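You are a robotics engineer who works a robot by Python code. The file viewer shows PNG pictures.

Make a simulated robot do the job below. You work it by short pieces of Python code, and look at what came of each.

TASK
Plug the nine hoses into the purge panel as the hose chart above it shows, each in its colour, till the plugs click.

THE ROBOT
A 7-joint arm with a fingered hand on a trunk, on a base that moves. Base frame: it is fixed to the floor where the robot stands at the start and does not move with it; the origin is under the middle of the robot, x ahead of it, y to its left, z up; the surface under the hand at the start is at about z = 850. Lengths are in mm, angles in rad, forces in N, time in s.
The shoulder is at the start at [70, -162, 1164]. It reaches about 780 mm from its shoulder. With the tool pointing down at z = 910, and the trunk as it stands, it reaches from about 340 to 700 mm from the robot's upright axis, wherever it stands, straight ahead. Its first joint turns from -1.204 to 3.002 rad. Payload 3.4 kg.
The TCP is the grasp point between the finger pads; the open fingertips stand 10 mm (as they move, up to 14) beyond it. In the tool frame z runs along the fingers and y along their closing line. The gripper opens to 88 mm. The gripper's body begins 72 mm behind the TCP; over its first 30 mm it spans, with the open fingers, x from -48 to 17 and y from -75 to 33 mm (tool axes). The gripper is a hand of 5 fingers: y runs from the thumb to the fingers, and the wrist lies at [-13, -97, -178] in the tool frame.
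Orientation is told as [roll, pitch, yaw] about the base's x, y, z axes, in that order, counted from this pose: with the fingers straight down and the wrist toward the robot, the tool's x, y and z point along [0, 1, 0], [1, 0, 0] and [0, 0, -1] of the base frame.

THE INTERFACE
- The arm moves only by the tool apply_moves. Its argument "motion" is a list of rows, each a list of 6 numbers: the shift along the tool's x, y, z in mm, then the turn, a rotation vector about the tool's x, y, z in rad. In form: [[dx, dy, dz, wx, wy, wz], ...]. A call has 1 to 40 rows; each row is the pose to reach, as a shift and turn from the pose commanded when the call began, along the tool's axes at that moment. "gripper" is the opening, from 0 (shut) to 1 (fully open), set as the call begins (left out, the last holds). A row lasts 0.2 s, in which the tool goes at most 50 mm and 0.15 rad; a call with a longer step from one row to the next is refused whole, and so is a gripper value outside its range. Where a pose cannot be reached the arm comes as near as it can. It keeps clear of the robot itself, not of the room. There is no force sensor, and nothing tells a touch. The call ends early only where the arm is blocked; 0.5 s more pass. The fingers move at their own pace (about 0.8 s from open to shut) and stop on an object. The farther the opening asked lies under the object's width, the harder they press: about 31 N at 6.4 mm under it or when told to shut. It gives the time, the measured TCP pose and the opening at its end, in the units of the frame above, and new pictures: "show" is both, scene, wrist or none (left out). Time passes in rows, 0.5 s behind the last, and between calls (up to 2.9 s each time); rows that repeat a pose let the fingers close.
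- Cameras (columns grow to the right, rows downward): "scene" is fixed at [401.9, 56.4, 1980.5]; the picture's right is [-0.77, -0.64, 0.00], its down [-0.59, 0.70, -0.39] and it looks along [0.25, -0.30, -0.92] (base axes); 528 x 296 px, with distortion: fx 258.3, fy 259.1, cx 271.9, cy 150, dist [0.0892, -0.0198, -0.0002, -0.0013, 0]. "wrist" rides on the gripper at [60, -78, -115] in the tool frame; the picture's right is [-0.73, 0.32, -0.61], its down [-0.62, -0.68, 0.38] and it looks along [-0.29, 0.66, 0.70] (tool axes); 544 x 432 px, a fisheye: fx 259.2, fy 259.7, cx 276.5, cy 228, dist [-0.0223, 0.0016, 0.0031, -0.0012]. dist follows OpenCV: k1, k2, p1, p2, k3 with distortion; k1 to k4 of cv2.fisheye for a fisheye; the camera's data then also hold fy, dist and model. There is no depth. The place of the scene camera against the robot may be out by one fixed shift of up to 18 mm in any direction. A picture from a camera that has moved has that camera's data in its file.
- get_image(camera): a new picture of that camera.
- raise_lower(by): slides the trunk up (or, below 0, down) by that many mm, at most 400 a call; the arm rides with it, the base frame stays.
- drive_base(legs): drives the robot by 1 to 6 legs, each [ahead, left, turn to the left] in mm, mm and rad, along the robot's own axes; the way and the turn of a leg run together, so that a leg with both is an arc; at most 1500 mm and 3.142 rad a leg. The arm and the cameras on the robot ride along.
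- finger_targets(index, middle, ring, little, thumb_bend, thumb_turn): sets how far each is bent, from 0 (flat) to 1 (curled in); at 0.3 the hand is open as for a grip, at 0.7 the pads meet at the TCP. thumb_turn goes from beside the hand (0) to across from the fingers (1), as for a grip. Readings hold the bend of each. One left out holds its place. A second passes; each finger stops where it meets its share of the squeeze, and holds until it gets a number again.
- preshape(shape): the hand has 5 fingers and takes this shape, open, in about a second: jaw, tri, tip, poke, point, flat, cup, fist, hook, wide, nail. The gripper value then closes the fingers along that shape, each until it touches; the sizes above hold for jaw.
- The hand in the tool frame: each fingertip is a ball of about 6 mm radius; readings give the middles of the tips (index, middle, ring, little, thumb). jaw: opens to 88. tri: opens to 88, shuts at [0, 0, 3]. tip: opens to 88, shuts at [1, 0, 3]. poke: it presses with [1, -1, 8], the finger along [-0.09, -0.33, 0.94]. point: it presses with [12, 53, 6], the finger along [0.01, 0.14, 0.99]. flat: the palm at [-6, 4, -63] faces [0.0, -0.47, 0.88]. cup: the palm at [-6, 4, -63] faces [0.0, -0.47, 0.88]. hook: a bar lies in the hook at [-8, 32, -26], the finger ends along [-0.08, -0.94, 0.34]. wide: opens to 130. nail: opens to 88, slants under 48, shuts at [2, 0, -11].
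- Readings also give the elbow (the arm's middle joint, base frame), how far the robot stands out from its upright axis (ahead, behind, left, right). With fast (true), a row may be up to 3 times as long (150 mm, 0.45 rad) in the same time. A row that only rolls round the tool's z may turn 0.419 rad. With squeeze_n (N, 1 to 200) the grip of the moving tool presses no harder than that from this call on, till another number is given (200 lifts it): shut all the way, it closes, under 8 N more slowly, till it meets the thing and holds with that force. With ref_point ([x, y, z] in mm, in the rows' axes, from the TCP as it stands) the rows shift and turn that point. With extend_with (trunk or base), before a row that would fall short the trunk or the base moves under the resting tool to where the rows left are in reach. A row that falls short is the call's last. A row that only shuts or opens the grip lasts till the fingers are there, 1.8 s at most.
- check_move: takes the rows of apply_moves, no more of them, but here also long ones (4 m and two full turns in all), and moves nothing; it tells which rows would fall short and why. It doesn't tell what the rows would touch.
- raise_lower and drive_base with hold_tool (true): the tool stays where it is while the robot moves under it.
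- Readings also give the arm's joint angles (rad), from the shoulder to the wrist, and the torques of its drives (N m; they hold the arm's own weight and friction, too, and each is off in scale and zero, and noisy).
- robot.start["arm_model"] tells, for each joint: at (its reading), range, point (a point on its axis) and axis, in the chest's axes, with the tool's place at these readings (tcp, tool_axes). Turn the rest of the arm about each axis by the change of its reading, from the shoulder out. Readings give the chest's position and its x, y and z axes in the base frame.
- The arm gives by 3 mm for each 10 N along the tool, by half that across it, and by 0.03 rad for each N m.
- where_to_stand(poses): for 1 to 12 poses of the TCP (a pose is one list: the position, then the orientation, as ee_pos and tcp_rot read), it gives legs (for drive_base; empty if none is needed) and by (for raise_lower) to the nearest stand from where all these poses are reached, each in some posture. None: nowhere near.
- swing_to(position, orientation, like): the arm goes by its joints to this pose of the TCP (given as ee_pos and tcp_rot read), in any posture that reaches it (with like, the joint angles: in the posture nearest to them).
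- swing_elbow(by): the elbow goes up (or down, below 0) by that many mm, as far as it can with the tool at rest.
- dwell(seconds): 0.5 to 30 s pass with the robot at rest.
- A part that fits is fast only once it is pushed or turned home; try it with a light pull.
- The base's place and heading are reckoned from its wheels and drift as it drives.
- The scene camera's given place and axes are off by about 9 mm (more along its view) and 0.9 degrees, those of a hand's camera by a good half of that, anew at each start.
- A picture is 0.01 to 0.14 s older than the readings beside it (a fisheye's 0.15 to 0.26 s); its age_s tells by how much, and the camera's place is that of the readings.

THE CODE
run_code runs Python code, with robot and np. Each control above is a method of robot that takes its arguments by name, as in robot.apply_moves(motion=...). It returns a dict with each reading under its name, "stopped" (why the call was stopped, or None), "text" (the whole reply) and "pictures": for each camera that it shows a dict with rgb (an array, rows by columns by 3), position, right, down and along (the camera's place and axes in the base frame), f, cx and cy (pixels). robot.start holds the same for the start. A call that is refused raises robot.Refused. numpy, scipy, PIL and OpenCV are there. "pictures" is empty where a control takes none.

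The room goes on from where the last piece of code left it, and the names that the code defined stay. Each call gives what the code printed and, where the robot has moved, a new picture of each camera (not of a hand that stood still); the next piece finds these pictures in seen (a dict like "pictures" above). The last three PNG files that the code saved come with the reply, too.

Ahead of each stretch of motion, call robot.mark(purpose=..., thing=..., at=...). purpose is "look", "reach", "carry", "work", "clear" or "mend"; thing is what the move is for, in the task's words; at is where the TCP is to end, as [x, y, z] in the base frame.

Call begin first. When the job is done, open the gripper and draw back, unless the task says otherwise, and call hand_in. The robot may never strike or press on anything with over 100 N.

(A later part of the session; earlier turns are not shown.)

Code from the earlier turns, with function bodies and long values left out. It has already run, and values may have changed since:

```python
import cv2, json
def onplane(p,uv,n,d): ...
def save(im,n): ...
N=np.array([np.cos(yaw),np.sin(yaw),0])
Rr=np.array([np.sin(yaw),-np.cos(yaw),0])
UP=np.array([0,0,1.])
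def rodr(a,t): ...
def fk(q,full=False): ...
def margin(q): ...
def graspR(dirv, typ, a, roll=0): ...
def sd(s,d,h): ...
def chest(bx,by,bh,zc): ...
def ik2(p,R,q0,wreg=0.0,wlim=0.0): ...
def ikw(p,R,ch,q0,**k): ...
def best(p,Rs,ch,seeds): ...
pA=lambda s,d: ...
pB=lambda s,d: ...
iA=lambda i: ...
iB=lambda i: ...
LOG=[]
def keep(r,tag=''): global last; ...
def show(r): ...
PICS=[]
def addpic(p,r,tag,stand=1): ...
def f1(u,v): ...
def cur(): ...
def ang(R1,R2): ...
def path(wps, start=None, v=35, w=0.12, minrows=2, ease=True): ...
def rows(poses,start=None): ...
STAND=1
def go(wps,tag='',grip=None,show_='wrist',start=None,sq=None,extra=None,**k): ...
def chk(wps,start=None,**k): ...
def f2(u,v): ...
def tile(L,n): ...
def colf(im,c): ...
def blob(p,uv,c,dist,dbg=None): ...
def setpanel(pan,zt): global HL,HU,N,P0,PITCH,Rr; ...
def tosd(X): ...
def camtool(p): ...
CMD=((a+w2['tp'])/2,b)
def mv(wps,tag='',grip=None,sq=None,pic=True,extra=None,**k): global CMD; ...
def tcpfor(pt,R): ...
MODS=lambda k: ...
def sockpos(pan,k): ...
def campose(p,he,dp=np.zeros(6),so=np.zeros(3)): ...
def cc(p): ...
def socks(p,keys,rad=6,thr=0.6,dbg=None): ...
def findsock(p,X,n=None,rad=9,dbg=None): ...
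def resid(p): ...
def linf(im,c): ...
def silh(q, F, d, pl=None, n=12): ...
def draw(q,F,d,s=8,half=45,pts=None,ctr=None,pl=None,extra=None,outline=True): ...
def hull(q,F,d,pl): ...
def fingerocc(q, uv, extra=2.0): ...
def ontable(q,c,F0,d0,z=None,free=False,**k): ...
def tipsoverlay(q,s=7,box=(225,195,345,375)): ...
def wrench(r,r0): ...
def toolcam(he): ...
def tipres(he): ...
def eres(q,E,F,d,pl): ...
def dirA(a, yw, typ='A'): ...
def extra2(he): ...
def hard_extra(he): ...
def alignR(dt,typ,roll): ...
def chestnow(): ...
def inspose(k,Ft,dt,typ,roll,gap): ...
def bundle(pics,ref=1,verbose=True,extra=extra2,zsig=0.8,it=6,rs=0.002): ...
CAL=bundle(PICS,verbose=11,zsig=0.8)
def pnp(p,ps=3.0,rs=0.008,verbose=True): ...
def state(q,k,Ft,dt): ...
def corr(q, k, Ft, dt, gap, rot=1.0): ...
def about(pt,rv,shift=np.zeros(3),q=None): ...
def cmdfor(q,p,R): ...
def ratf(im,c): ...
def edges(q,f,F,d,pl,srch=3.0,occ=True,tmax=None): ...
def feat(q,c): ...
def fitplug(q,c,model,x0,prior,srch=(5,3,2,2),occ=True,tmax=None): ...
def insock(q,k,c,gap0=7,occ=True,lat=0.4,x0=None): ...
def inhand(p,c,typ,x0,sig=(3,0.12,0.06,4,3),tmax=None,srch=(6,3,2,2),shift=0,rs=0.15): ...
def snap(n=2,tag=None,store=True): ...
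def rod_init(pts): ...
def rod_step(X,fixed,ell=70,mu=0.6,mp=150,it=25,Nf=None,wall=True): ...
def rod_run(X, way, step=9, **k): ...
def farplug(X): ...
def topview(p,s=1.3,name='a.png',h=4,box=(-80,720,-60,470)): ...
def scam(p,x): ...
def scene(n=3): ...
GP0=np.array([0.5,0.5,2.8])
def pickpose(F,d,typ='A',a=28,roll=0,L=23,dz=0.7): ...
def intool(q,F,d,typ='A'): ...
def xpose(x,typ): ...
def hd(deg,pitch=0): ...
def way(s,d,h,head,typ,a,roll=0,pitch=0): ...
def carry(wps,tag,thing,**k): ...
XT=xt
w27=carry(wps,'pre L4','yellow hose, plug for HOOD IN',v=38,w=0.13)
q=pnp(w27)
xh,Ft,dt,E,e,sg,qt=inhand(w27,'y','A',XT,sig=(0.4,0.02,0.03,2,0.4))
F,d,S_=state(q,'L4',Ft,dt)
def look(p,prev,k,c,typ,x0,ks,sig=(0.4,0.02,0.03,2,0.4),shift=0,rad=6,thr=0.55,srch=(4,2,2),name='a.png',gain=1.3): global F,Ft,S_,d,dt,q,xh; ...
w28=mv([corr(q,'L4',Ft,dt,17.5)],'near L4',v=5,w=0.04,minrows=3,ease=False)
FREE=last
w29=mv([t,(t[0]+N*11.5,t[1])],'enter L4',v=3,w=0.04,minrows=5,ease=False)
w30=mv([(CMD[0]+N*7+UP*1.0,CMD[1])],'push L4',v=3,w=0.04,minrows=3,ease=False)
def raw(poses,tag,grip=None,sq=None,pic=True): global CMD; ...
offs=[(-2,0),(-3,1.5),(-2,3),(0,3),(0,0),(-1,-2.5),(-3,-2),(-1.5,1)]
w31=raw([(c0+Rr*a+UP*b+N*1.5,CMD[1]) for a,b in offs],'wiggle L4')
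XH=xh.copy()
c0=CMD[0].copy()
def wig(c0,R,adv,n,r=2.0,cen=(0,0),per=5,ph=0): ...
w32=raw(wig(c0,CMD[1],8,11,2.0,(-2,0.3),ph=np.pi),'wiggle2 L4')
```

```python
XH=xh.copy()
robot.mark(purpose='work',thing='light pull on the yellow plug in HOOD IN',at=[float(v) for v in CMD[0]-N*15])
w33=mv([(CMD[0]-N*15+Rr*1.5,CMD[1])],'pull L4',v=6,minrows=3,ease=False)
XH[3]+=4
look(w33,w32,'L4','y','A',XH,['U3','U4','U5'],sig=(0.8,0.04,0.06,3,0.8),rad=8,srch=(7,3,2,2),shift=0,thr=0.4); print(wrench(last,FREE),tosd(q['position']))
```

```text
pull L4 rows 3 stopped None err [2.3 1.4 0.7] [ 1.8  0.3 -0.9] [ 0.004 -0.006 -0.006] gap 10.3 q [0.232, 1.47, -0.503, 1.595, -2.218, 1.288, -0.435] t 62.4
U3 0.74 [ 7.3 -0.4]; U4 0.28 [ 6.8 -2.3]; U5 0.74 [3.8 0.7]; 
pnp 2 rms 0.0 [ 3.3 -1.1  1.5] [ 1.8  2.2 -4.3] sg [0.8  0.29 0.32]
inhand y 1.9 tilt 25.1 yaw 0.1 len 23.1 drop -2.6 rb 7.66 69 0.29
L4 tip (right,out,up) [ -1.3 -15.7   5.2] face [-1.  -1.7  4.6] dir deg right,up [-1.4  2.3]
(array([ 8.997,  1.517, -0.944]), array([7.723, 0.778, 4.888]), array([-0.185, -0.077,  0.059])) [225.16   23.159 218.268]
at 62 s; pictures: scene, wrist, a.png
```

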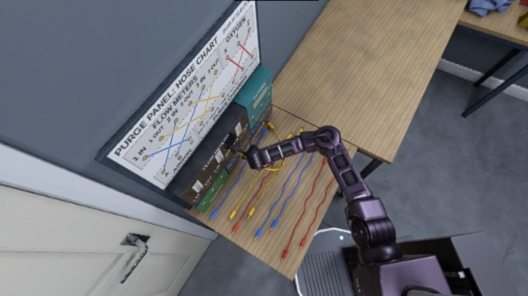

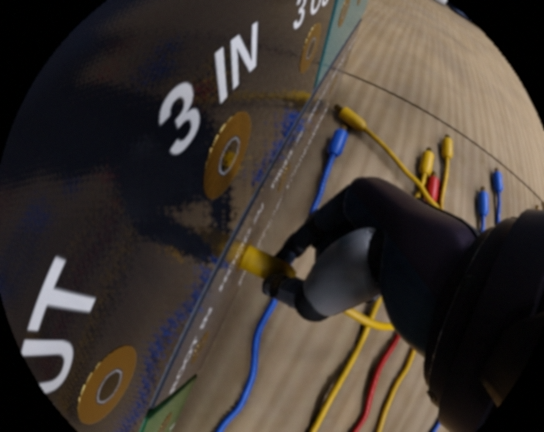

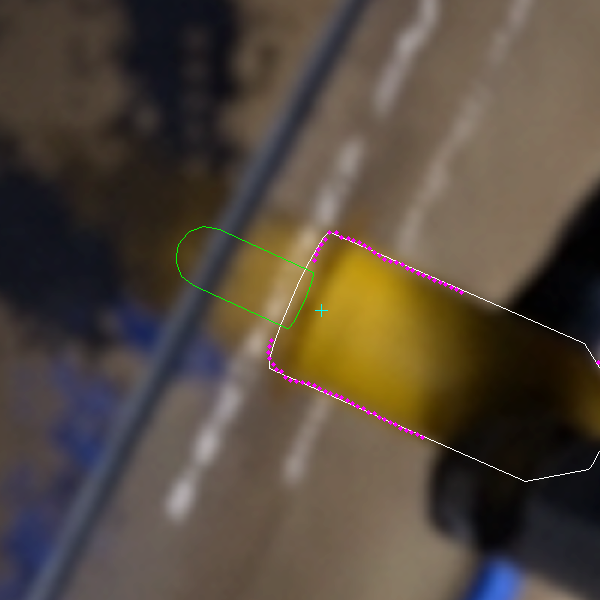

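```python
robot.mark(purpose='clear',thing='yellow plug in HOOD IN',at=[float(v) for v in CMD[0]+UP*60-N*40])
R0=CMD[1]; c0=CMD[0].copy()
raw([(c0+N*3,R0),(c0+UP*4,R0)],'open L4',grip=0.3,pic=False)
wps=[(c0+UP*35-N*22,R0),way(170,115,125,35,'A',28,10),way(38,112,62,90,'A',28)]
w34=carry(wps,'pre y2','second yellow hose, left plug',purpose='reach',v=38,w=0.13)
socks(w34,['U0','U1','U2','U3','L0','L1'],rad=7); q=pnp(w34)
save(topview(scene()),'a.png')
```

```text
open L4 rows 2 stopped None err s,d,h [-0.1  2.4 -0.1] None gap 27.3 t 63.4
pre y2 rows 15 stopped None err [-0.4  1.2  2.5] [-0.6  0.4  1.3] [ 0.007  0.002 -0.007] gap 27.8 q [0.188, 1.325, -0.478, 1.979, -2.541, 0.857, -1.447] t 66.9
U0 0.8 [0.3 0.1]; U1 0.77 [ 0.3 -0. ]; U2 0.89 [ 0.2 -0.1]; U3 0.88 [-0.1 -0.2]; L0 0.8 [ 0.  -0.3]; L1 0.6 [-1.1 -1.4]; 
pnp 5 rms 0.09 [-0.3  0.4  0.2] [-1.5  2.4 -3.5] sg [0.31 0.38 0.48]
at 67 s; pictures: scene, wrist, a.png
```

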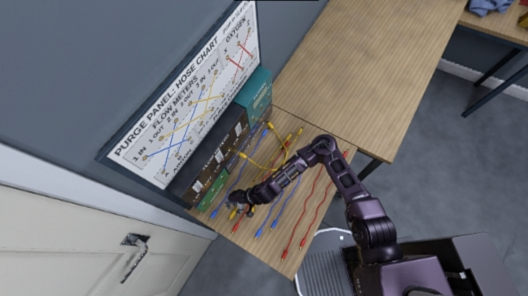

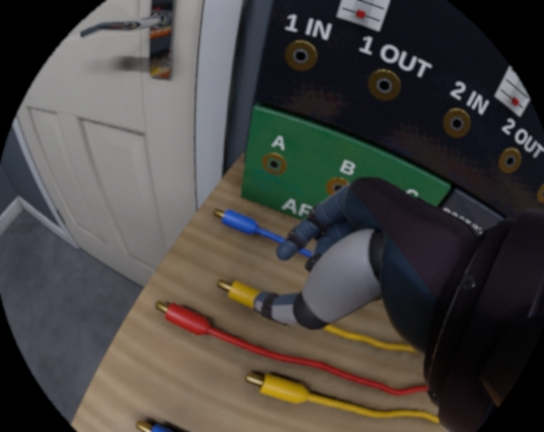

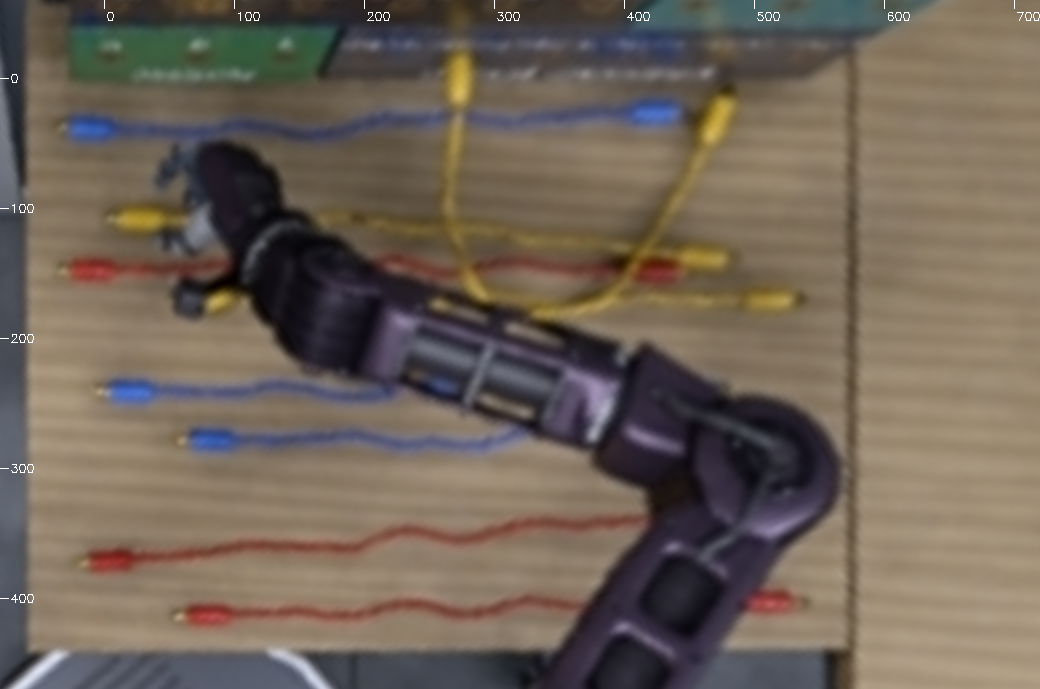

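```python
def findplug(q,c,s,d_,head,z=None,**k):
    d0=hd(head); F,d,pl,E,e,sg=ontable(q,c,sd(s,d_,7.4),d0,z=z,**k)
    print('plug face',tosd(F).round(1),'head',np.degrees(np.arctan2(d@-Rr,d@N)).round(1),'rb',round(pl['rb'],2),len(E),round(e,2),None if sg is None else np.round(sg[:3],2)); return F,d,E
print(tosd(onplane(q,[(232,291)],UP,CAL['zp'])))
s0=tosd(onplane(q,[(232,290)],UP,CAL['zp']))[0]
F,d,E=findplug(q,'y',s0[0],s0[1],90)
a=draw(q,F,d,s=5,half=55,pts=E[:,:2])
def descend(q,F,d,c,typ,thing,a=28,roll=0,L=23,dz=0.7,grip=0.28,ks=(),via=None,name='a.png',rad=6):
    global XT
    p,R=pickpose(F,d,typ,a,roll,L,dz); t=cmdfor(q,p,R)
    robot.mark(purpose='reach',thing=thing,at=[float(v) for v in t[0]])
    w=mv([(t[0]+UP*14,t[1]),t] if via is None else via+[t],'down',grip=grip,v=16,w=0.1)
    w['dp']=q.get('dp',np.zeros(6)).copy(); socks(w,ks,rad=rad); q2=pnp(w)
    F2,d2,pl,E,e,sg=ontable(q2,c,F,d,z=F[2]); print(tosd(F2).round(1),round(pl['rb'],2),len(E),round(e,2)); XT=intool(q2,F2,d2,typ)
    save(draw(q2,F2,d2,s=5,half=60,pts=E[:,:2]),name); return w,q2,F2,d2
d=hd(90)*0.5+d*0.5; d/=np.linalg.norm(d)
w35,q,F,d=descend(q,F,d,'y','A','second yellow hose, left plug',dz=0.3,ks=['U1','U2','L0','L1'])
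```

```text
[[ 10.262 109.353   7.4  ]]
plug face [  8.9 107.4   7.4] head 87.4 rb 7.61 53 0.08 [0.15 0.16 0.01]
down rows 6 stopped None err [-0.1  1.2  2. ] [-1.3  0.3  1.5] [ 0.008  0.    -0.002] gap 27.2 q [0.171, 1.185, -0.524, 1.85, -2.67, 0.801, -1.468] t 68.5
U1 0.88 [0.7 3. ]; U2 0.86 [0.6 3. ]; L0 0.76 [0.2 3. ]; L1 0.94 [0.1 2.9]; 
pnp 4 rms 0.07 [0.7 1.5 2. ] [-1.4  1.1 -2.9] sg [0.54 0.51 0.7 ]
[  9.3 107.6   7.4] 7.68 106 0.12
in tool y -0.7 tilt 28.0 yaw 0.7 len 21.7 drop 2.1
at 68 s; pictures: scene, wrist, a.png
```

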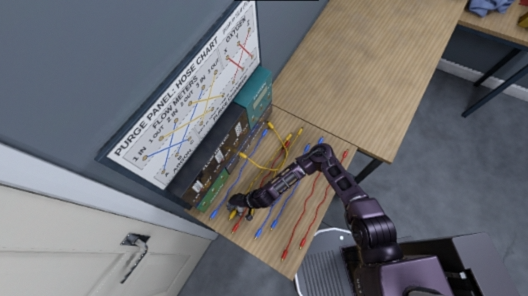

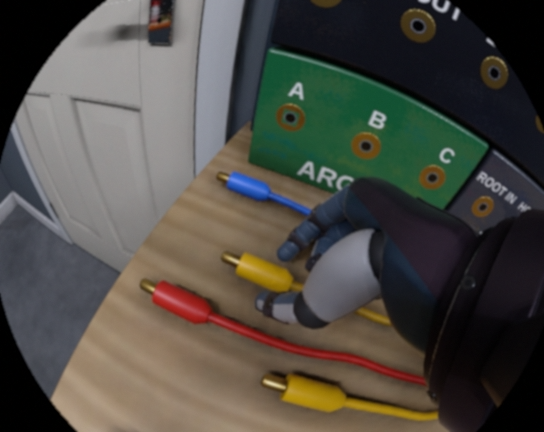

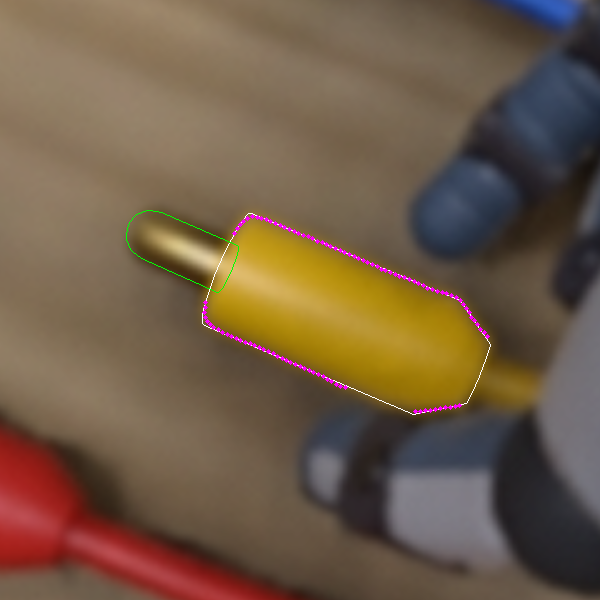

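```python
def grasp(w,q,F,d,c,typ,ks,L=23,drop=0.3):
    global XT,q_
    dz=np.clip(XT[4]-drop,-3,4); dl=np.clip(L-XT[3],-4,4); dy=np.clip(XT[0]-0.5,-3,3)
    mv([(CMD[0]-UP*dz-d*dl+CMD[1][:,1]*dy,CMD[1])],'close',grip=0,sq=5,minrows=2,ease=False)
    w2=PICS[-1]; w2['dp']=w['dp'].copy(); socks(w2,ks,rad=6); q_=pnp(w2)
    F2,d2,pl,E,e,sg=ontable(q_,c,F,d,z=F[2],srch=(4,2,2)); print(tosd(F2).round(1),round(pl['rb'],2),len(E),round(e,2)); XT=intool(q_,F2,d2,typ)
    ok=len(E)>25 and e<0.4 and 11<last['finger_gap']<20 and abs(XT[4])<3.5
    print('grasp ok',ok); return ok,draw(q_,F2,d2,s=5,half=55,pts=E[:,:2])
ok,im=grasp(w35,q,F,d,'y','A',['U1','U2','L0','L1']); save(im,'b.png')
OFFA=tosd(cc(w28)['tp'])-tosd(w28['cmd'][0]); print('offset',OFFA,tosd(cc(w27)['tp'])-tosd(w27['cmd'][0]))
def prepose(k,typ,roll,gap=22,off=(0,0,0),yaw=1.5):
    x=XT.copy(); x[2]=np.radians(yaw); x[0]=1.0; x[1]-=np.radians(0.8); Ft,dt=xpose(x,typ); p,R=inspose(k,Ft,dt,typ,roll,gap)
    return x,(p-(Rr*off[0]-N*off[1]+UP*off[2]),R)
if ok:
    XH,t=prepose('L3','A',20,22,off=(2,0,2.4))
    w36=carry([way(34,110,40,88,'A',28),way(70,125,68,70,'A',28,4),way(150,115,72,22,'A',28,14),t],'pre L3','second yellow hose, plug for ROOT IN',v=34,w=0.13,grip=0,sq=200)
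    w36['dp']=w28['dp']*[1,1,1,0,0,0]; look(w36,None,'L3','y','A',XH,['U2','U3','U4','L1','L2','L3'],rad=9,sig=(0.6,0.02,0.04,2,0.4))
```

```text
close rows 2 stopped None err [-0.6 -0.6  3.9] [-2.  -0.3  4.2] [ 0.009 -0.002 -0.001] gap 13.8 q [0.162, 1.19, -0.52, 1.854, -2.676, 0.794, -1.459] t 69.3
U1 0.88 [ 1.4 -3.1]; U2 0.86 [ 1.7 -2.9]; L0 0.78 [ 0.7 -2.5]; L1 0.96 [ 1.3 -2.4]; 
pnp 4 rms 0.05 [ 1.   1.7 -0.5] [-0.2  2.1 -2.2] sg [0.56 0.52 0.71]
[  9.2 108.8   7.4] 7.64 69 0.13
in tool y 0.1 tilt 28.1 yaw -0.0 len 23.7 drop 0.3
grasp ok True
offset [ 1.847 -0.239  2.131] [ 1.747 -0.72   3.126]
pre L3 rows 15 stopped None err [-2.7 -0.4  1.3] [-2.1 -0.3  0. ] [ 0.007  0.004 -0.008] gap 10.4 q [1.333, 1.415, -1.695, 1.707, -2.18, 1.339, -0.171] t 73.3
U2 0.7 [3.8 3.7]; U3 0.76 [2.4 0.9]; U4 0.87 [ 1.8 -0.3]; L1 0.8 [2.6 1.8]; L2 0.83 [2.1 1.7]; L3 0.7 [1.7 0.9]; 
pnp 6 rms 0.28 [ 3.2 -0.7  0.5] [ 0.8 -0.6 -6.8] sg [0.1  0.07 0.09]
inhand y -1.5 tilt 29.0 yaw -3.7 len 23.3 drop -0.2 rb 8.29 57 0.54
L3 tip (right,out,up) [-6.1  7.9 -0.3] face [-4.9 21.8 -0.3] dir deg right,up [-4.7 -0. ]
at 74 s; pictures: scene, wrist, b.png, a.png
```

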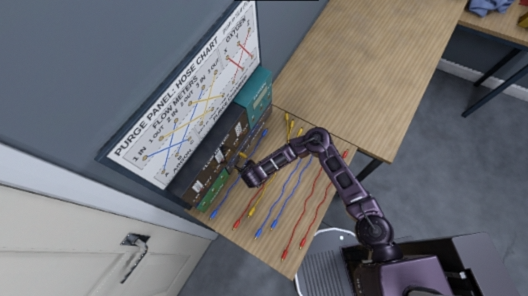

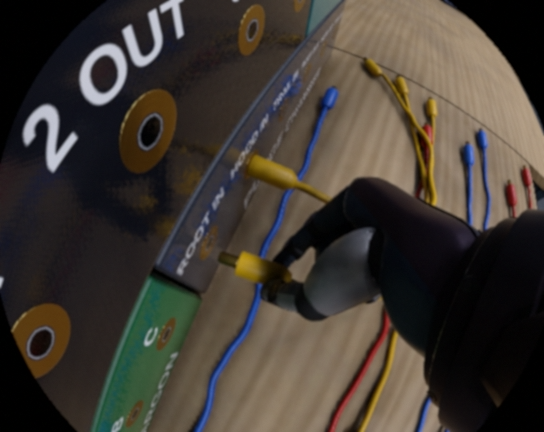

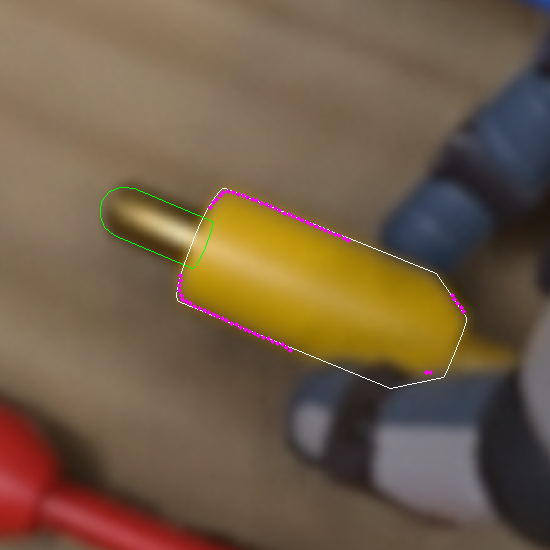

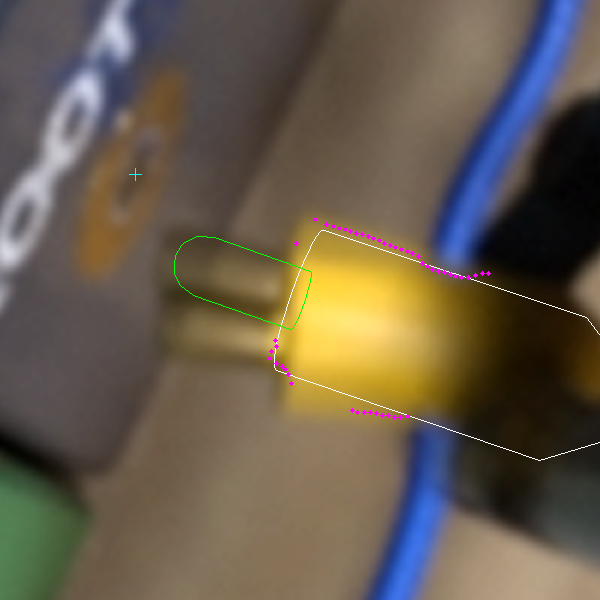

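```python
def resnap(prev):
    p=snap(); p['obs']={}; p['cmd']=CMD; p['dp']=prev['dp'].copy(); return p
ims=[robot.get_image(camera='wrist')['pictures']['wrist']['rgb'] for _ in range(3)]
save(np.hstack([cv2.resize(i[225:315,205:315],None,fx=4,fy=4,interpolation=cv2.INTER_CUBIC) for i in [seen['wrist']['rgb']]+ims]),'b.png')
w37=resnap(w36); look(w37,None,'L3','y','A',XH,['U2','U3','U4','L1','L2','L3'],rad=5,sig=(1,0.04,0.1,2,0.6),srch=(7,4,2,2))
```

```text
U2 0.68 [ 0.4 -0.7]; U3 0.76 [-0.3 -0.3]; U4 0.89 [ 0.3 -0.7]; L1 0.8 [-0.1  0.1]; L2 0.82 [ 0. -0.]; L3 0.39 [ 0.4 -0.7]; 
pnp 5 rms 0.28 [ 3.2 -0.6  0.4] [ 1.7 -1.4 -6.5] sg [0.14 0.08 0.1 ]
inhand y -0.2 tilt 26.4 yaw 1.1 len 23.5 drop 0.4 rb 7.76 70 0.17
L3 tip (right,out,up) [-1.8  7.5 -0.9] face [-1.9 21.5 -1.1] dir deg right,up [0.6 0.8]
at 74 s; pictures: b.png, a.png
```

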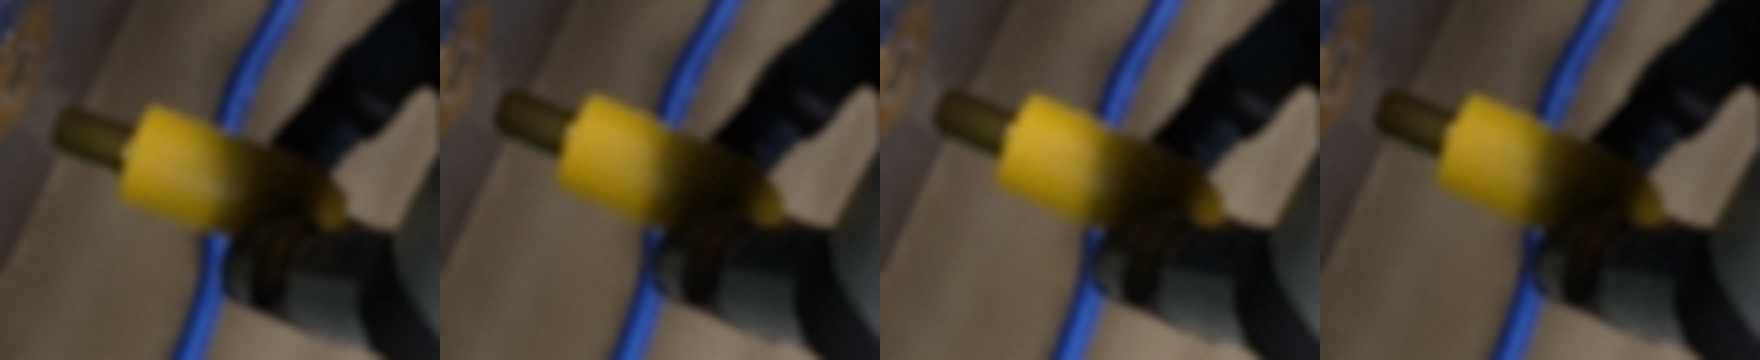

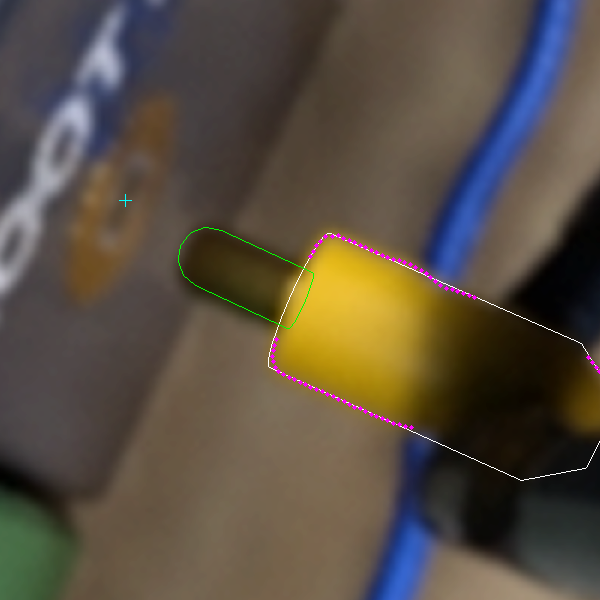

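```python
def snap(n=2,tag=None,store=True):
    ims=[robot.get_image(camera='wrist')['pictures']['wrist']]; ds=[]
    def nrm(p):
        a=cv2.GaussianBlur(p['rgb'][225:320,200:340].astype(np.float32),(0,0),1.5); return a/a.mean()
    for i in range(12):
        ims.append(robot.get_image(camera='wrist')['pictures']['wrist']); ds.append(round(float(np.percentile(np.abs(nrm(ims[-1])-nrm(ims[-2])),99.5)),2))
        if len(ds)>=2 and max(ds[-2:])<0.2: break
    if len(ds)>2: print('settling',ds)
    p=dict(ims[-1]); p['rgb']=np.mean([i['rgb'].astype(float) for i in ims[-2:]],0).round().astype(np.uint8)
    return addpic(p,last,tag or LOG[-1][0],STAND)
XH=xh.copy()
robot.mark(purpose='work',thing='second yellow plug into ROOT IN',at=[float(v) for v in corr(q,'L3',Ft,dt,0)[0]])
w38=mv([corr(q,'L3',Ft,dt,15.5,rot=0.5)],'near L3',v=5,w=0.04,minrows=2,ease=False)
look(w38,w37,'L3','y','A',XH,['U2','U3','U4','L1','L2'],sig=(1,0.03,0.1,2,0.5),srch=(6,3,2,2)); FREE=last
```

```text
near L3 rows 2 stopped None err [-1.6  0.7  1. ] [-1.3 -0.5  0.6] [ 0.005 -0.002 -0.003] gap 10.4 q [1.335, 1.412, -1.689, 1.679, -2.175, 1.326, -0.204] t 74.9
U2 0.75 [-1.7 -3.2]; U3 0.77 [-2.4 -0.7]; U4 0.9 [-1.5 -0.3]; L1 0.71 [-1.4 -1.3]; L2 0.65 [-1.4 -1.2]; 
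pnp 5 rms 0.15 [ 2.2 -0.6  0.6] [ 2.8 -0.9 -3.9] sg [0.13 0.07 0.08]
inhand y 0.1 tilt 25.3 yaw 7.1 len 24.6 drop 0.2 rb 7.70 72 0.22
L3 tip (right,out,up) [4.1 0.7 0.2] face [ 2.6 14.6  0.3] dir deg right,up [ 6.1 -0.3]
at 75 s; pictures: scene, wrist, a.png
```

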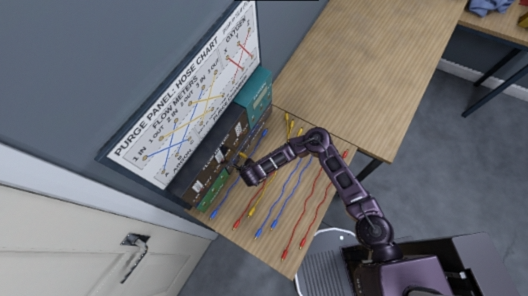

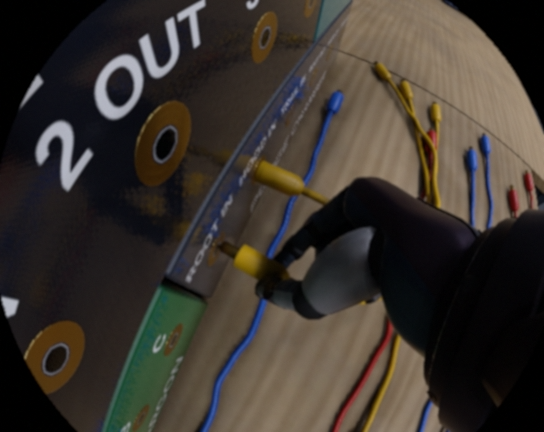

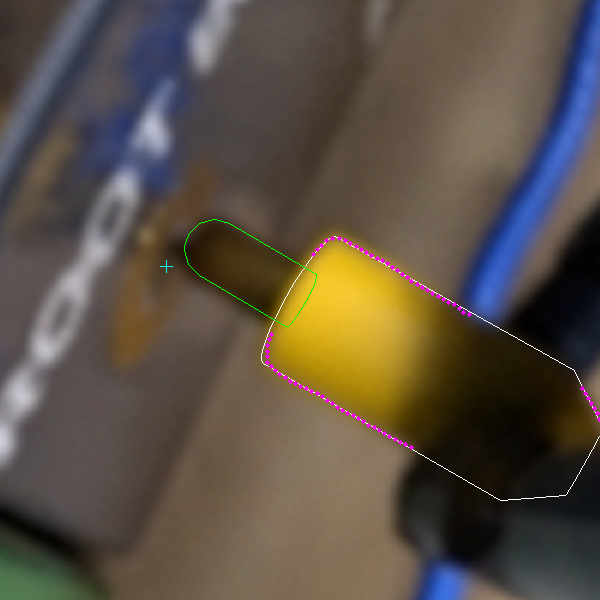

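```python
w39=mv([(CMD[0]-N*2,CMD[1])],'ease',grip=0,sq=12,minrows=2,ease=False,extra=dict(show='wrist'))
fr=[last['pictures']['wrist']]+[robot.get_image(camera='wrist')['pictures']['wrist'] for _ in range(8)]
for f in fr[::2]: inhand(f,'y','A',XH,sig=(1,0.03,0.1,2,0.5),srch=(7,4,2,2))
look(w39,w38,'L3','y','A',XH,['U2','U3','U4','L1','L2'],sig=(1,0.03,0.1,2,0.5),srch=(7,4,2,2)); print(last['fingertips'])
```

```text
ease rows 2 stopped None err [-1.2  0.7  1.5] [-1.9  1.3  0.5] [ 0.005 -0.002 -0.003] gap 11.1 q [1.335, 1.415, -1.688, 1.688, -2.176, 1.33, -0.199] t 75.9
inhand y -0.1 tilt 25.3 yaw 4.1 len 24.1 drop 0.4 rb 7.70 71 0.13
inhand y -0.1 tilt 25.4 yaw 4.1 len 24.1 drop 0.4 rb 7.69 71 0.13
inhand y -0.1 tilt 25.3 yaw 4.0 len 24.1 drop 0.4 rb 7.71 71 0.14
inhand y -0.1 tilt 25.3 yaw 4.0 len 24.1 drop 0.3 rb 7.70 71 0.15
inhand y -0.1 tilt 25.3 yaw 4.1 len 24.1 drop 0.4 rb 7.69 72 0.12
U2 0.79 [1.6 5.9]; U3 0.79 [0.2 5.1]; U4 0.85 [0.7 2.5]; L1 0.72 [0.6 2.3]; L2 0.75 [0.5 2.7]; 
pnp 5 rms 0.04 [ 3.4 -1.9  1. ] [ 0.9 -1.5 -3.7] sg [0.12 0.07 0.08]
inhand y -0.1 tilt 25.3 yaw 4.0 len 24.1 drop 0.4 rb 7.70 71 0.12
L3 tip (right,out,up) [2.1 2.2 1.4] face [ 1.3 16.2  1.2] dir deg right,up [3.2 0.9]
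[[1.0, 9.6, 3.6], [-7.3, -1.7, -48.4], [-20.8, -3.6, -56.1], [-31.4, -5.3, -60.4], [1.7, -12.2, 2.6]]
at 76 s; pictures: scene, wrist, a.png
```

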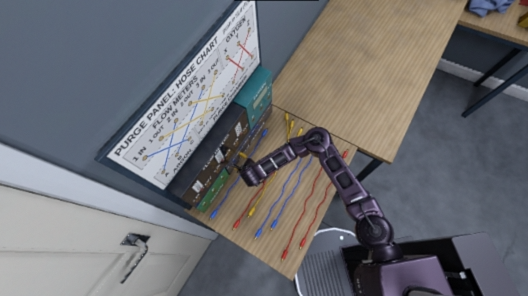

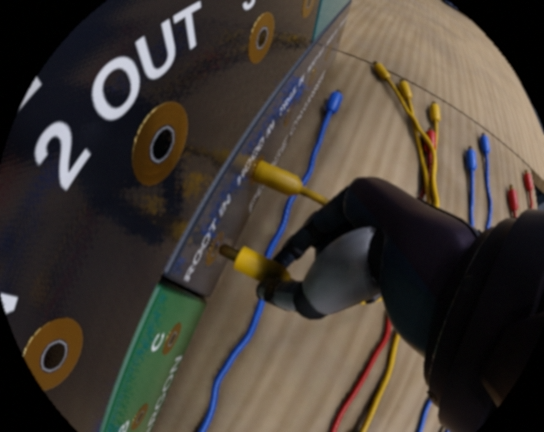

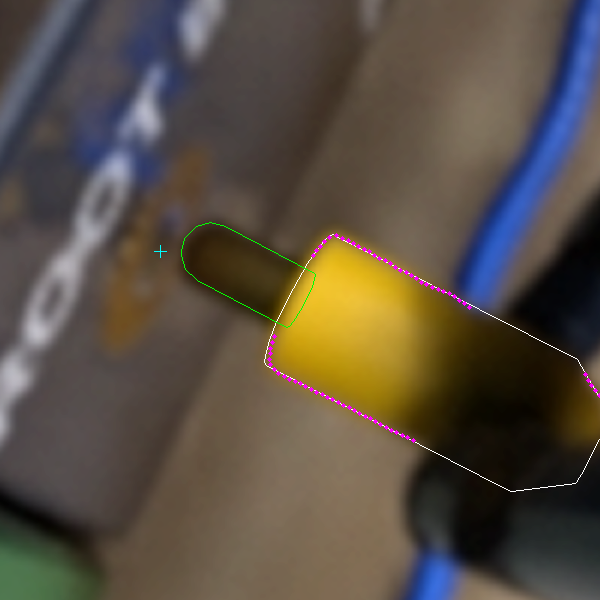

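```python
XH=xh.copy(); FREE=last
t=corr(q,'L3',Ft,dt,16.0,rot=0.6)
w40=raw([t,(t[0]+N*2,t[1]),(t[0]+N*5,t[1]),(t[0]+N*8,t[1])],'enter L3')
look(w40,w39,'L3','y','A',XH,['U2','U3','U4','L1','L2'],sig=(1,0.03,0.1,2,0.5),srch=(7,4,2,2),rad=8); print(wrench(last,FREE)[0])
```

```text
enter L3 rows 4 stopped None err s,d,h [-1.3  2.6 -0.6] [0.6 3.  0. ] gap 10.7 t 77.4
U2 0.8 [ 3.1 -2.8]; U3 0.76 [ 4.2 -3.1]; U4 0.86 [ 2.4 -0.9]; L1 0.61 [ 1.3 -0.9]; L2 0.62 [ 1.7 -1.6]; 
pnp 5 rms 0.13 [ 3.6 -0.4  1. ] [ 1.7 -1.2 -4.4] sg [0.12 0.07 0.07]
inhand y 0.1 tilt 24.1 yaw 3.5 len 23.1 drop 0.5 rb 7.77 69 0.17
L3 tip (right,out,up) [ 0.3 -4.  -0.1] face [-0.  10.  -0.6] dir deg right,up [1.4 1.7]
[-3.388 -0.654 -1.209]
at 77 s; pictures: scene, wrist, a.png
```

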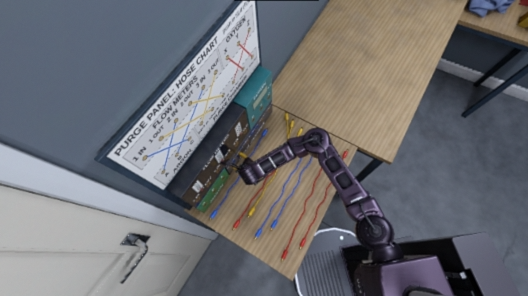

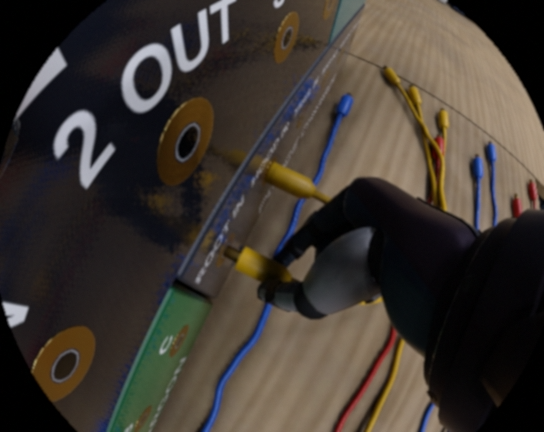

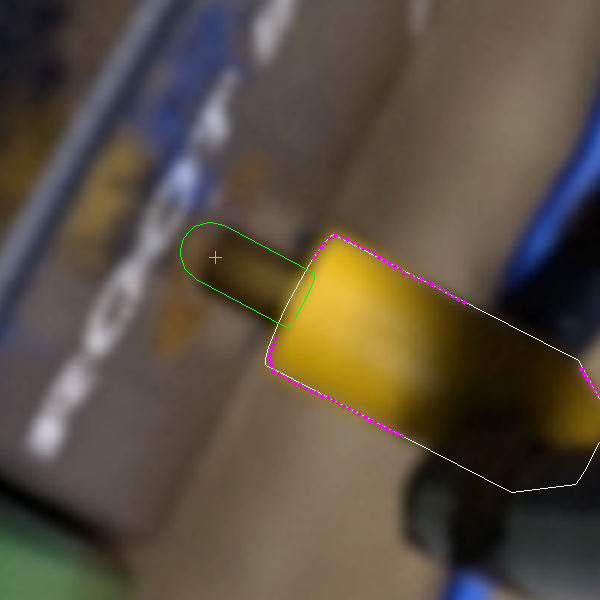

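```python
def wig(c0,R,adv,n,r=1.8,cen=(0,0),per=5,ph=np.pi):
    out=[]
    for i in range(n):
        a=ph+2*np.pi*i/per; rr=r*min(1,(i+0.5)/2) if i<n-1 else 0; f=min(1,(i+1)/5); u=min(1,(i+1)/(n-2))**0.8
        out.append((c0+N*adv*u+Rr*(cen[0]*f+rr*np.cos(a))+UP*(cen[1]*f+rr*np.sin(a)),R))
    return out
XH=xh.copy()
w41=raw(wig(CMD[0],CMD[1],19.5,13,1.8,(-2.5,1.5)),'push L3',grip=0,sq=200)
XH[3]-=3
look(w41,w40,'L3','y','A',XH,['U2','U3','U4','L1','L2'],sig=(1,0.03,0.06,3,0.5),srch=(6,3,2,2),rad=8,shift=3,thr=0.45); print(wrench(last,FREE)[0],tosd(q['position']))
```

```text
push L3 rows 13 stopped None err s,d,h [0.3 7.7 1.5] [1.6 9.5 1.1] gap 10.6 t 80.3
U2 0.75 [-1.6 -1. ]; U3 0.51 [-2.3 -0.4]; U4 0.75 [-0.8 -2.1]; L1 0 None; L2 0 None; 
pnp 3 rms 0.08 [2.6 0.2 0.8] [11.8  3.6 -3.4] sg [0.79 0.18 0.19]
inhand y 3.7 tilt 23.3 yaw -1.9 len 14.3 drop 0.6 rb 7.64 57 0.1
L3 tip (right,out,up) [-0.9 -7.9  1.8] face [-0.1  6.1  0.9] dir deg right,up [-3.1  3.7]
[-18.441  -1.358  -0.101] [162.925  19.637 218.549]
at 80 s; pictures: scene, wrist, a.png
```

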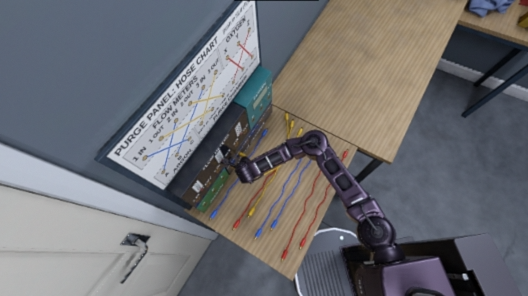

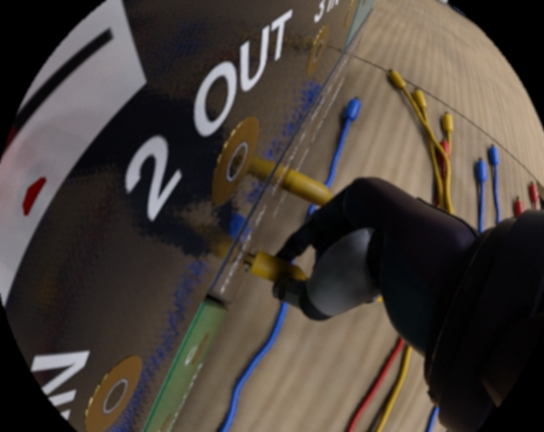

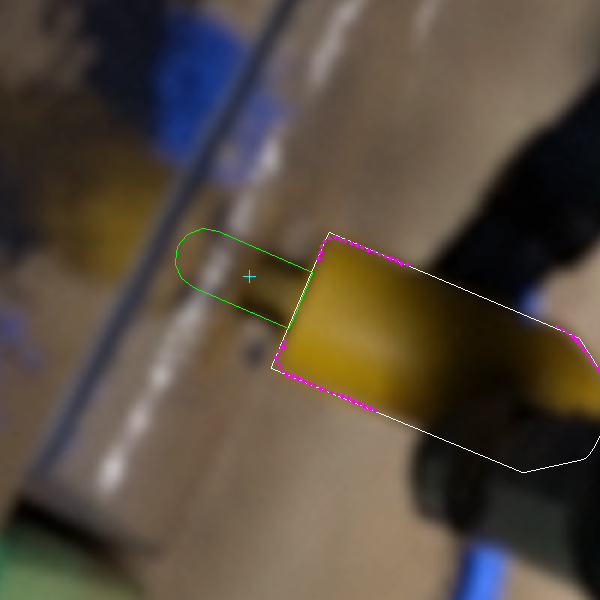

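```python
XH=xh.copy(); c0=CMD[0].copy()
offs=[(-1.5,0),(-3,0.5),(-4,2),(-2.5,2.5),(-2,0),(-3,-1.8),(-4.5,-0.5),(-3,1),(-2.3,0.3)]
w42=raw([(c0+Rr*a+UP*b,CMD[1]) for a,b in offs],'wiggle L3')
look(w42,w41,'L3','y','A',XH,['U2','U3','U4'],sig=(1,0.03,0.06,3,0.5),srch=(6,3,2,2),rad=8,shift=3,thr=0.45); print(wrench(last,FREE)[0],tosd(q['position']))
```

```text
wiggle L3 rows 9 stopped None err s,d,h [1.7 7.3 1.6] [2.4 8.2 0.8] gap 11.1 t 82.2
U2 0.74 [-0.2 -0.3]; U3 0.35 [0.1 0.4]; U4 0.73 [-0.3  1. ]; 
pnp 2 rms 0.01 [ 2.7 -0.4  0.8] [ 1.6  2.  -5. ] sg [0.79 0.31 0.32]
inhand y 5.0 tilt 23.0 yaw -2.3 len 13.5 drop 0.8 rb 7.68 57 0.06
L3 tip (right,out,up) [-0.4 -8.2  1.5] face [0.3 5.8 0.5] dir deg right,up [-3.2  4.1]
[-13.388  -3.247  -1.62 ] [160.477  18.569 218.376]
at 82 s; pictures: scene, wrist, a.png
```

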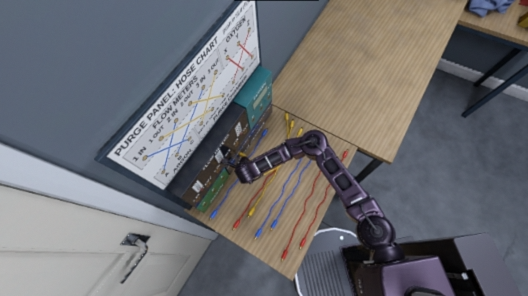

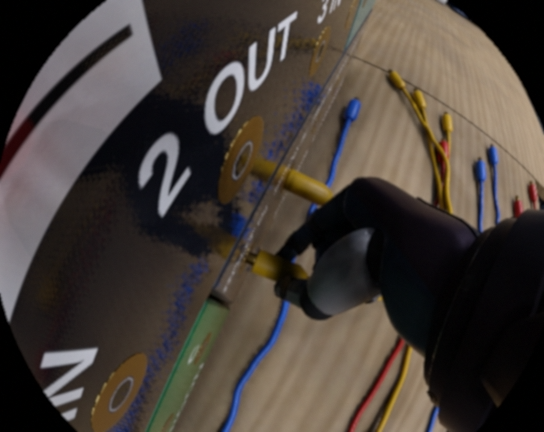

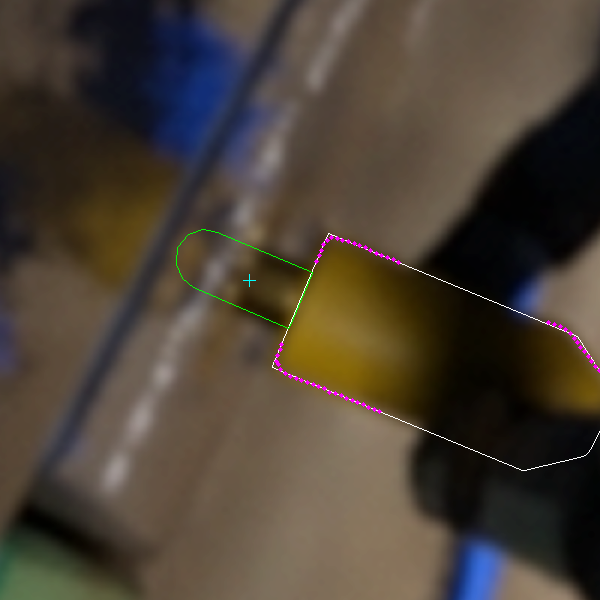

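```python
_=insock(cc(w37),'L4','y',gap0=0,occ=False)
c0,R0=CMD[0].copy(),CMD[1].copy()
# unloaded pinch should end 24 mm behind the face, on the socket's axis
pin_now=q['tp']+q['tR']@GP0; print('pinch now',tosd(pin_now)-tosd(S_),'offset true-cmd at w39',tosd(cc(w39)['tp'])-tosd(w39['cmd'][0]))
off=cc(w39)['tp']-w39['cmd'][0]
Rn=rodr(UP,-np.radians(3))@rodr(Rr,np.radians(3))@R0
pin=S_-N*(5.8+24.5)+Rr*0.3+UP*0.2; tp=pin-Rn@np.array([0.5,1.0,3.2])-off
print(tosd(tp)-tosd(c0))
robot.mark(purpose='mend',thing='second yellow plug in ROOT IN',at=[float(v) for v in tp])
mid=c0+(tp-c0)*0.6
raw([(c0+(tp-c0)*0.3,R0),(mid,R0)],'unload',pic=False)
w43=mv([(tp,Rn)],'slide back',grip=0,sq=2,v=4,w=0.04,minrows=3,ease=False)
XH[3]=24; XH[0]=1; XH[1]+=np.radians(4)
look(w43,w40,'L3','y','A',XH,['U2','U3','U4','L1','L2'],sig=(1.5,0.03,0.06,4,0.7),srch=(8,4,2,2),rad=8,thr=0.45); print(wrench(last,FREE)[0],tosd(q['position'])); _=insock(q,'L3','y',gap0=6)
```

```text
L4 gap -0.7 deg right,up [1.4 0.9] lat [-1.1  1.3  8. ] 103 0.27 [2.  3.3]
pinch now [-2.869 19.383  1.809] offset true-cmd at w39 [ 1.002 -1.476  1.739]
[ 4.857 18.054 -1.127]
unload rows 2 stopped None err s,d,h [-1.9  0.5  2. ] None gap 11.3 t 83.0
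slide back rows 3 stopped None err [0.6 1.7 1.7] [ 0.4  0.7 -0.4] [ 0.004 -0.003 -0.   ] gap 10.8 q [1.307, 1.395, -1.669, 1.665, -2.224, 1.321, -0.159] t 84.0
U2 0.82 [-0.   2.5]; U3 0.73 [-2.3  3.2]; U4 0.89 [-1.9  2.1]; L1 0 None; L2 0.61 [-1.1  1.1]; 
pnp 4 rms 0.12 [ 3.1 -1.5  1.6] [-0.8  1.7 -7.4] sg [0.13 0.08 0.07]
inhand y 1.0 tilt 25.8 yaw -0.5 len 22.5 drop 0.7 rb 7.82 67 0.17
L3 tip (right,out,up) [ 0.2 -7.9  2.6] face [0.3 6.  1.5] dir deg right,up [-0.2  4.3]
[ 5.718  1.188 -0.089] [162.637  36.345 216.897]
L3 gap 5.7 deg right,up [-1.   4.8] lat [0.5 0.1 7.9] 65 0.13 [0.8 1.8]
at 84 s; pictures: scene, wrist, a.png
```

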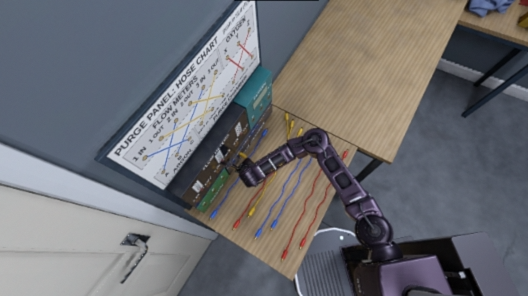

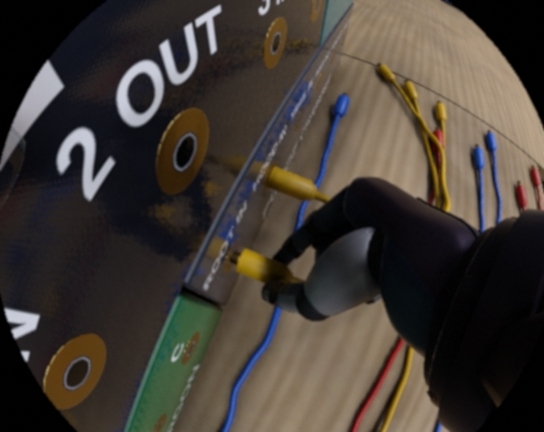

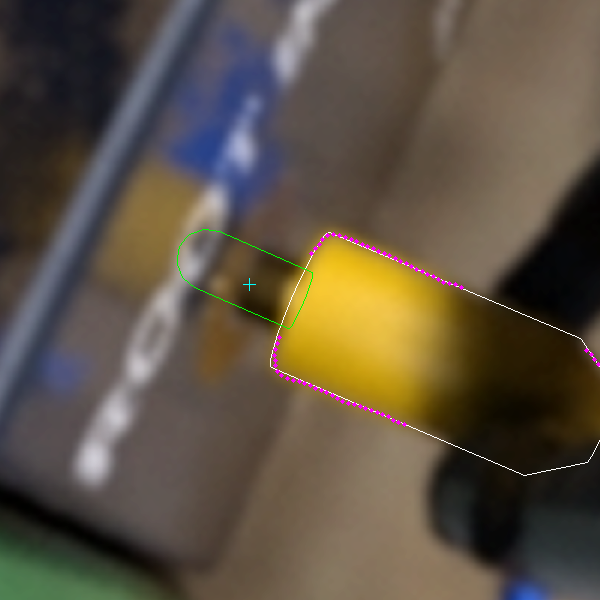

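```python
def wig2(adv,n,r=1.8,cen=(0,0),yaw=0,pitch=0,per=5,ph=np.pi,ramp=None,axis=None):
    c0,R=CMD; out=[]; ramp=ramp or n-2
    for i in range(n):
        a=ph+2*np.pi*i/per; rr=r*min(1,(i+0.5)/2) if i<n-1 else 0; u=min(1,(i+1)/ramp)**0.8
        Ri=rodr(Rr,np.radians(pitch)*u)@R; yax=np.cross(N,R[:,1]); yax/=np.linalg.norm(yax)
        Ri=rodr(yax,np.radians(yaw)*u)@Ri   # turns the plug's nose toward the tool's +y
        yv=R[:,1]-N*(R[:,1]@N); yv/=np.linalg.norm(yv); uv=np.cross(yv,N); uv=uv if uv[2]>0 else -uv
        out.append((c0+N*adv*u+yv*(cen[0]*u+rr*np.cos(a))+uv*(cen[1]*u+rr*np.sin(a)),Ri))
    return out
XH=xh.copy()
w44=raw(wig2(16,10,1.8,(-3,1.5),yaw=2,ramp=6),'push2 L3',grip=0,sq=200)
XH[3]-=3; XH[0]+=2
look(w44,w43,'L3','y','A',XH,['U2','U3','U4'],sig=(1.5,0.03,0.06,4,0.7),srch=(7,4,2,2),rad=8,thr=0.45,shift=3); print(wrench(last,FREE)[0],tosd(q['position']))
```

```text
push2 L3 rows 10 stopped None err s,d,h [1.6 7.8 2.2] [1.7 6.2 1.1] gap 9.9 t 86.4
U2 0.61 [-3.4 -4.3]; U3 0.62 [-2.6 -3. ]; U4 0.82 [ 0.5 -4.2]; 
pnp 3 rms 0.03 [2.1 0.4 0.9] [19.1  4.1  2.6] sg [0.78 0.18 0.19]
inhand y 3.0 tilt 25.8 yaw -8.8 len 14.4 drop 1.0 rb 7.63 53 0.1
L3 tip (right,out,up) [-2.6 -7.7  4.7] face [-1.1  6.2  3.3] dir deg right,up [-5.9  6. ]
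[-11.616  -2.97   -1.437] [163.89   23.555 220.575]
at 86 s; pictures: scene, wrist, a.png
```

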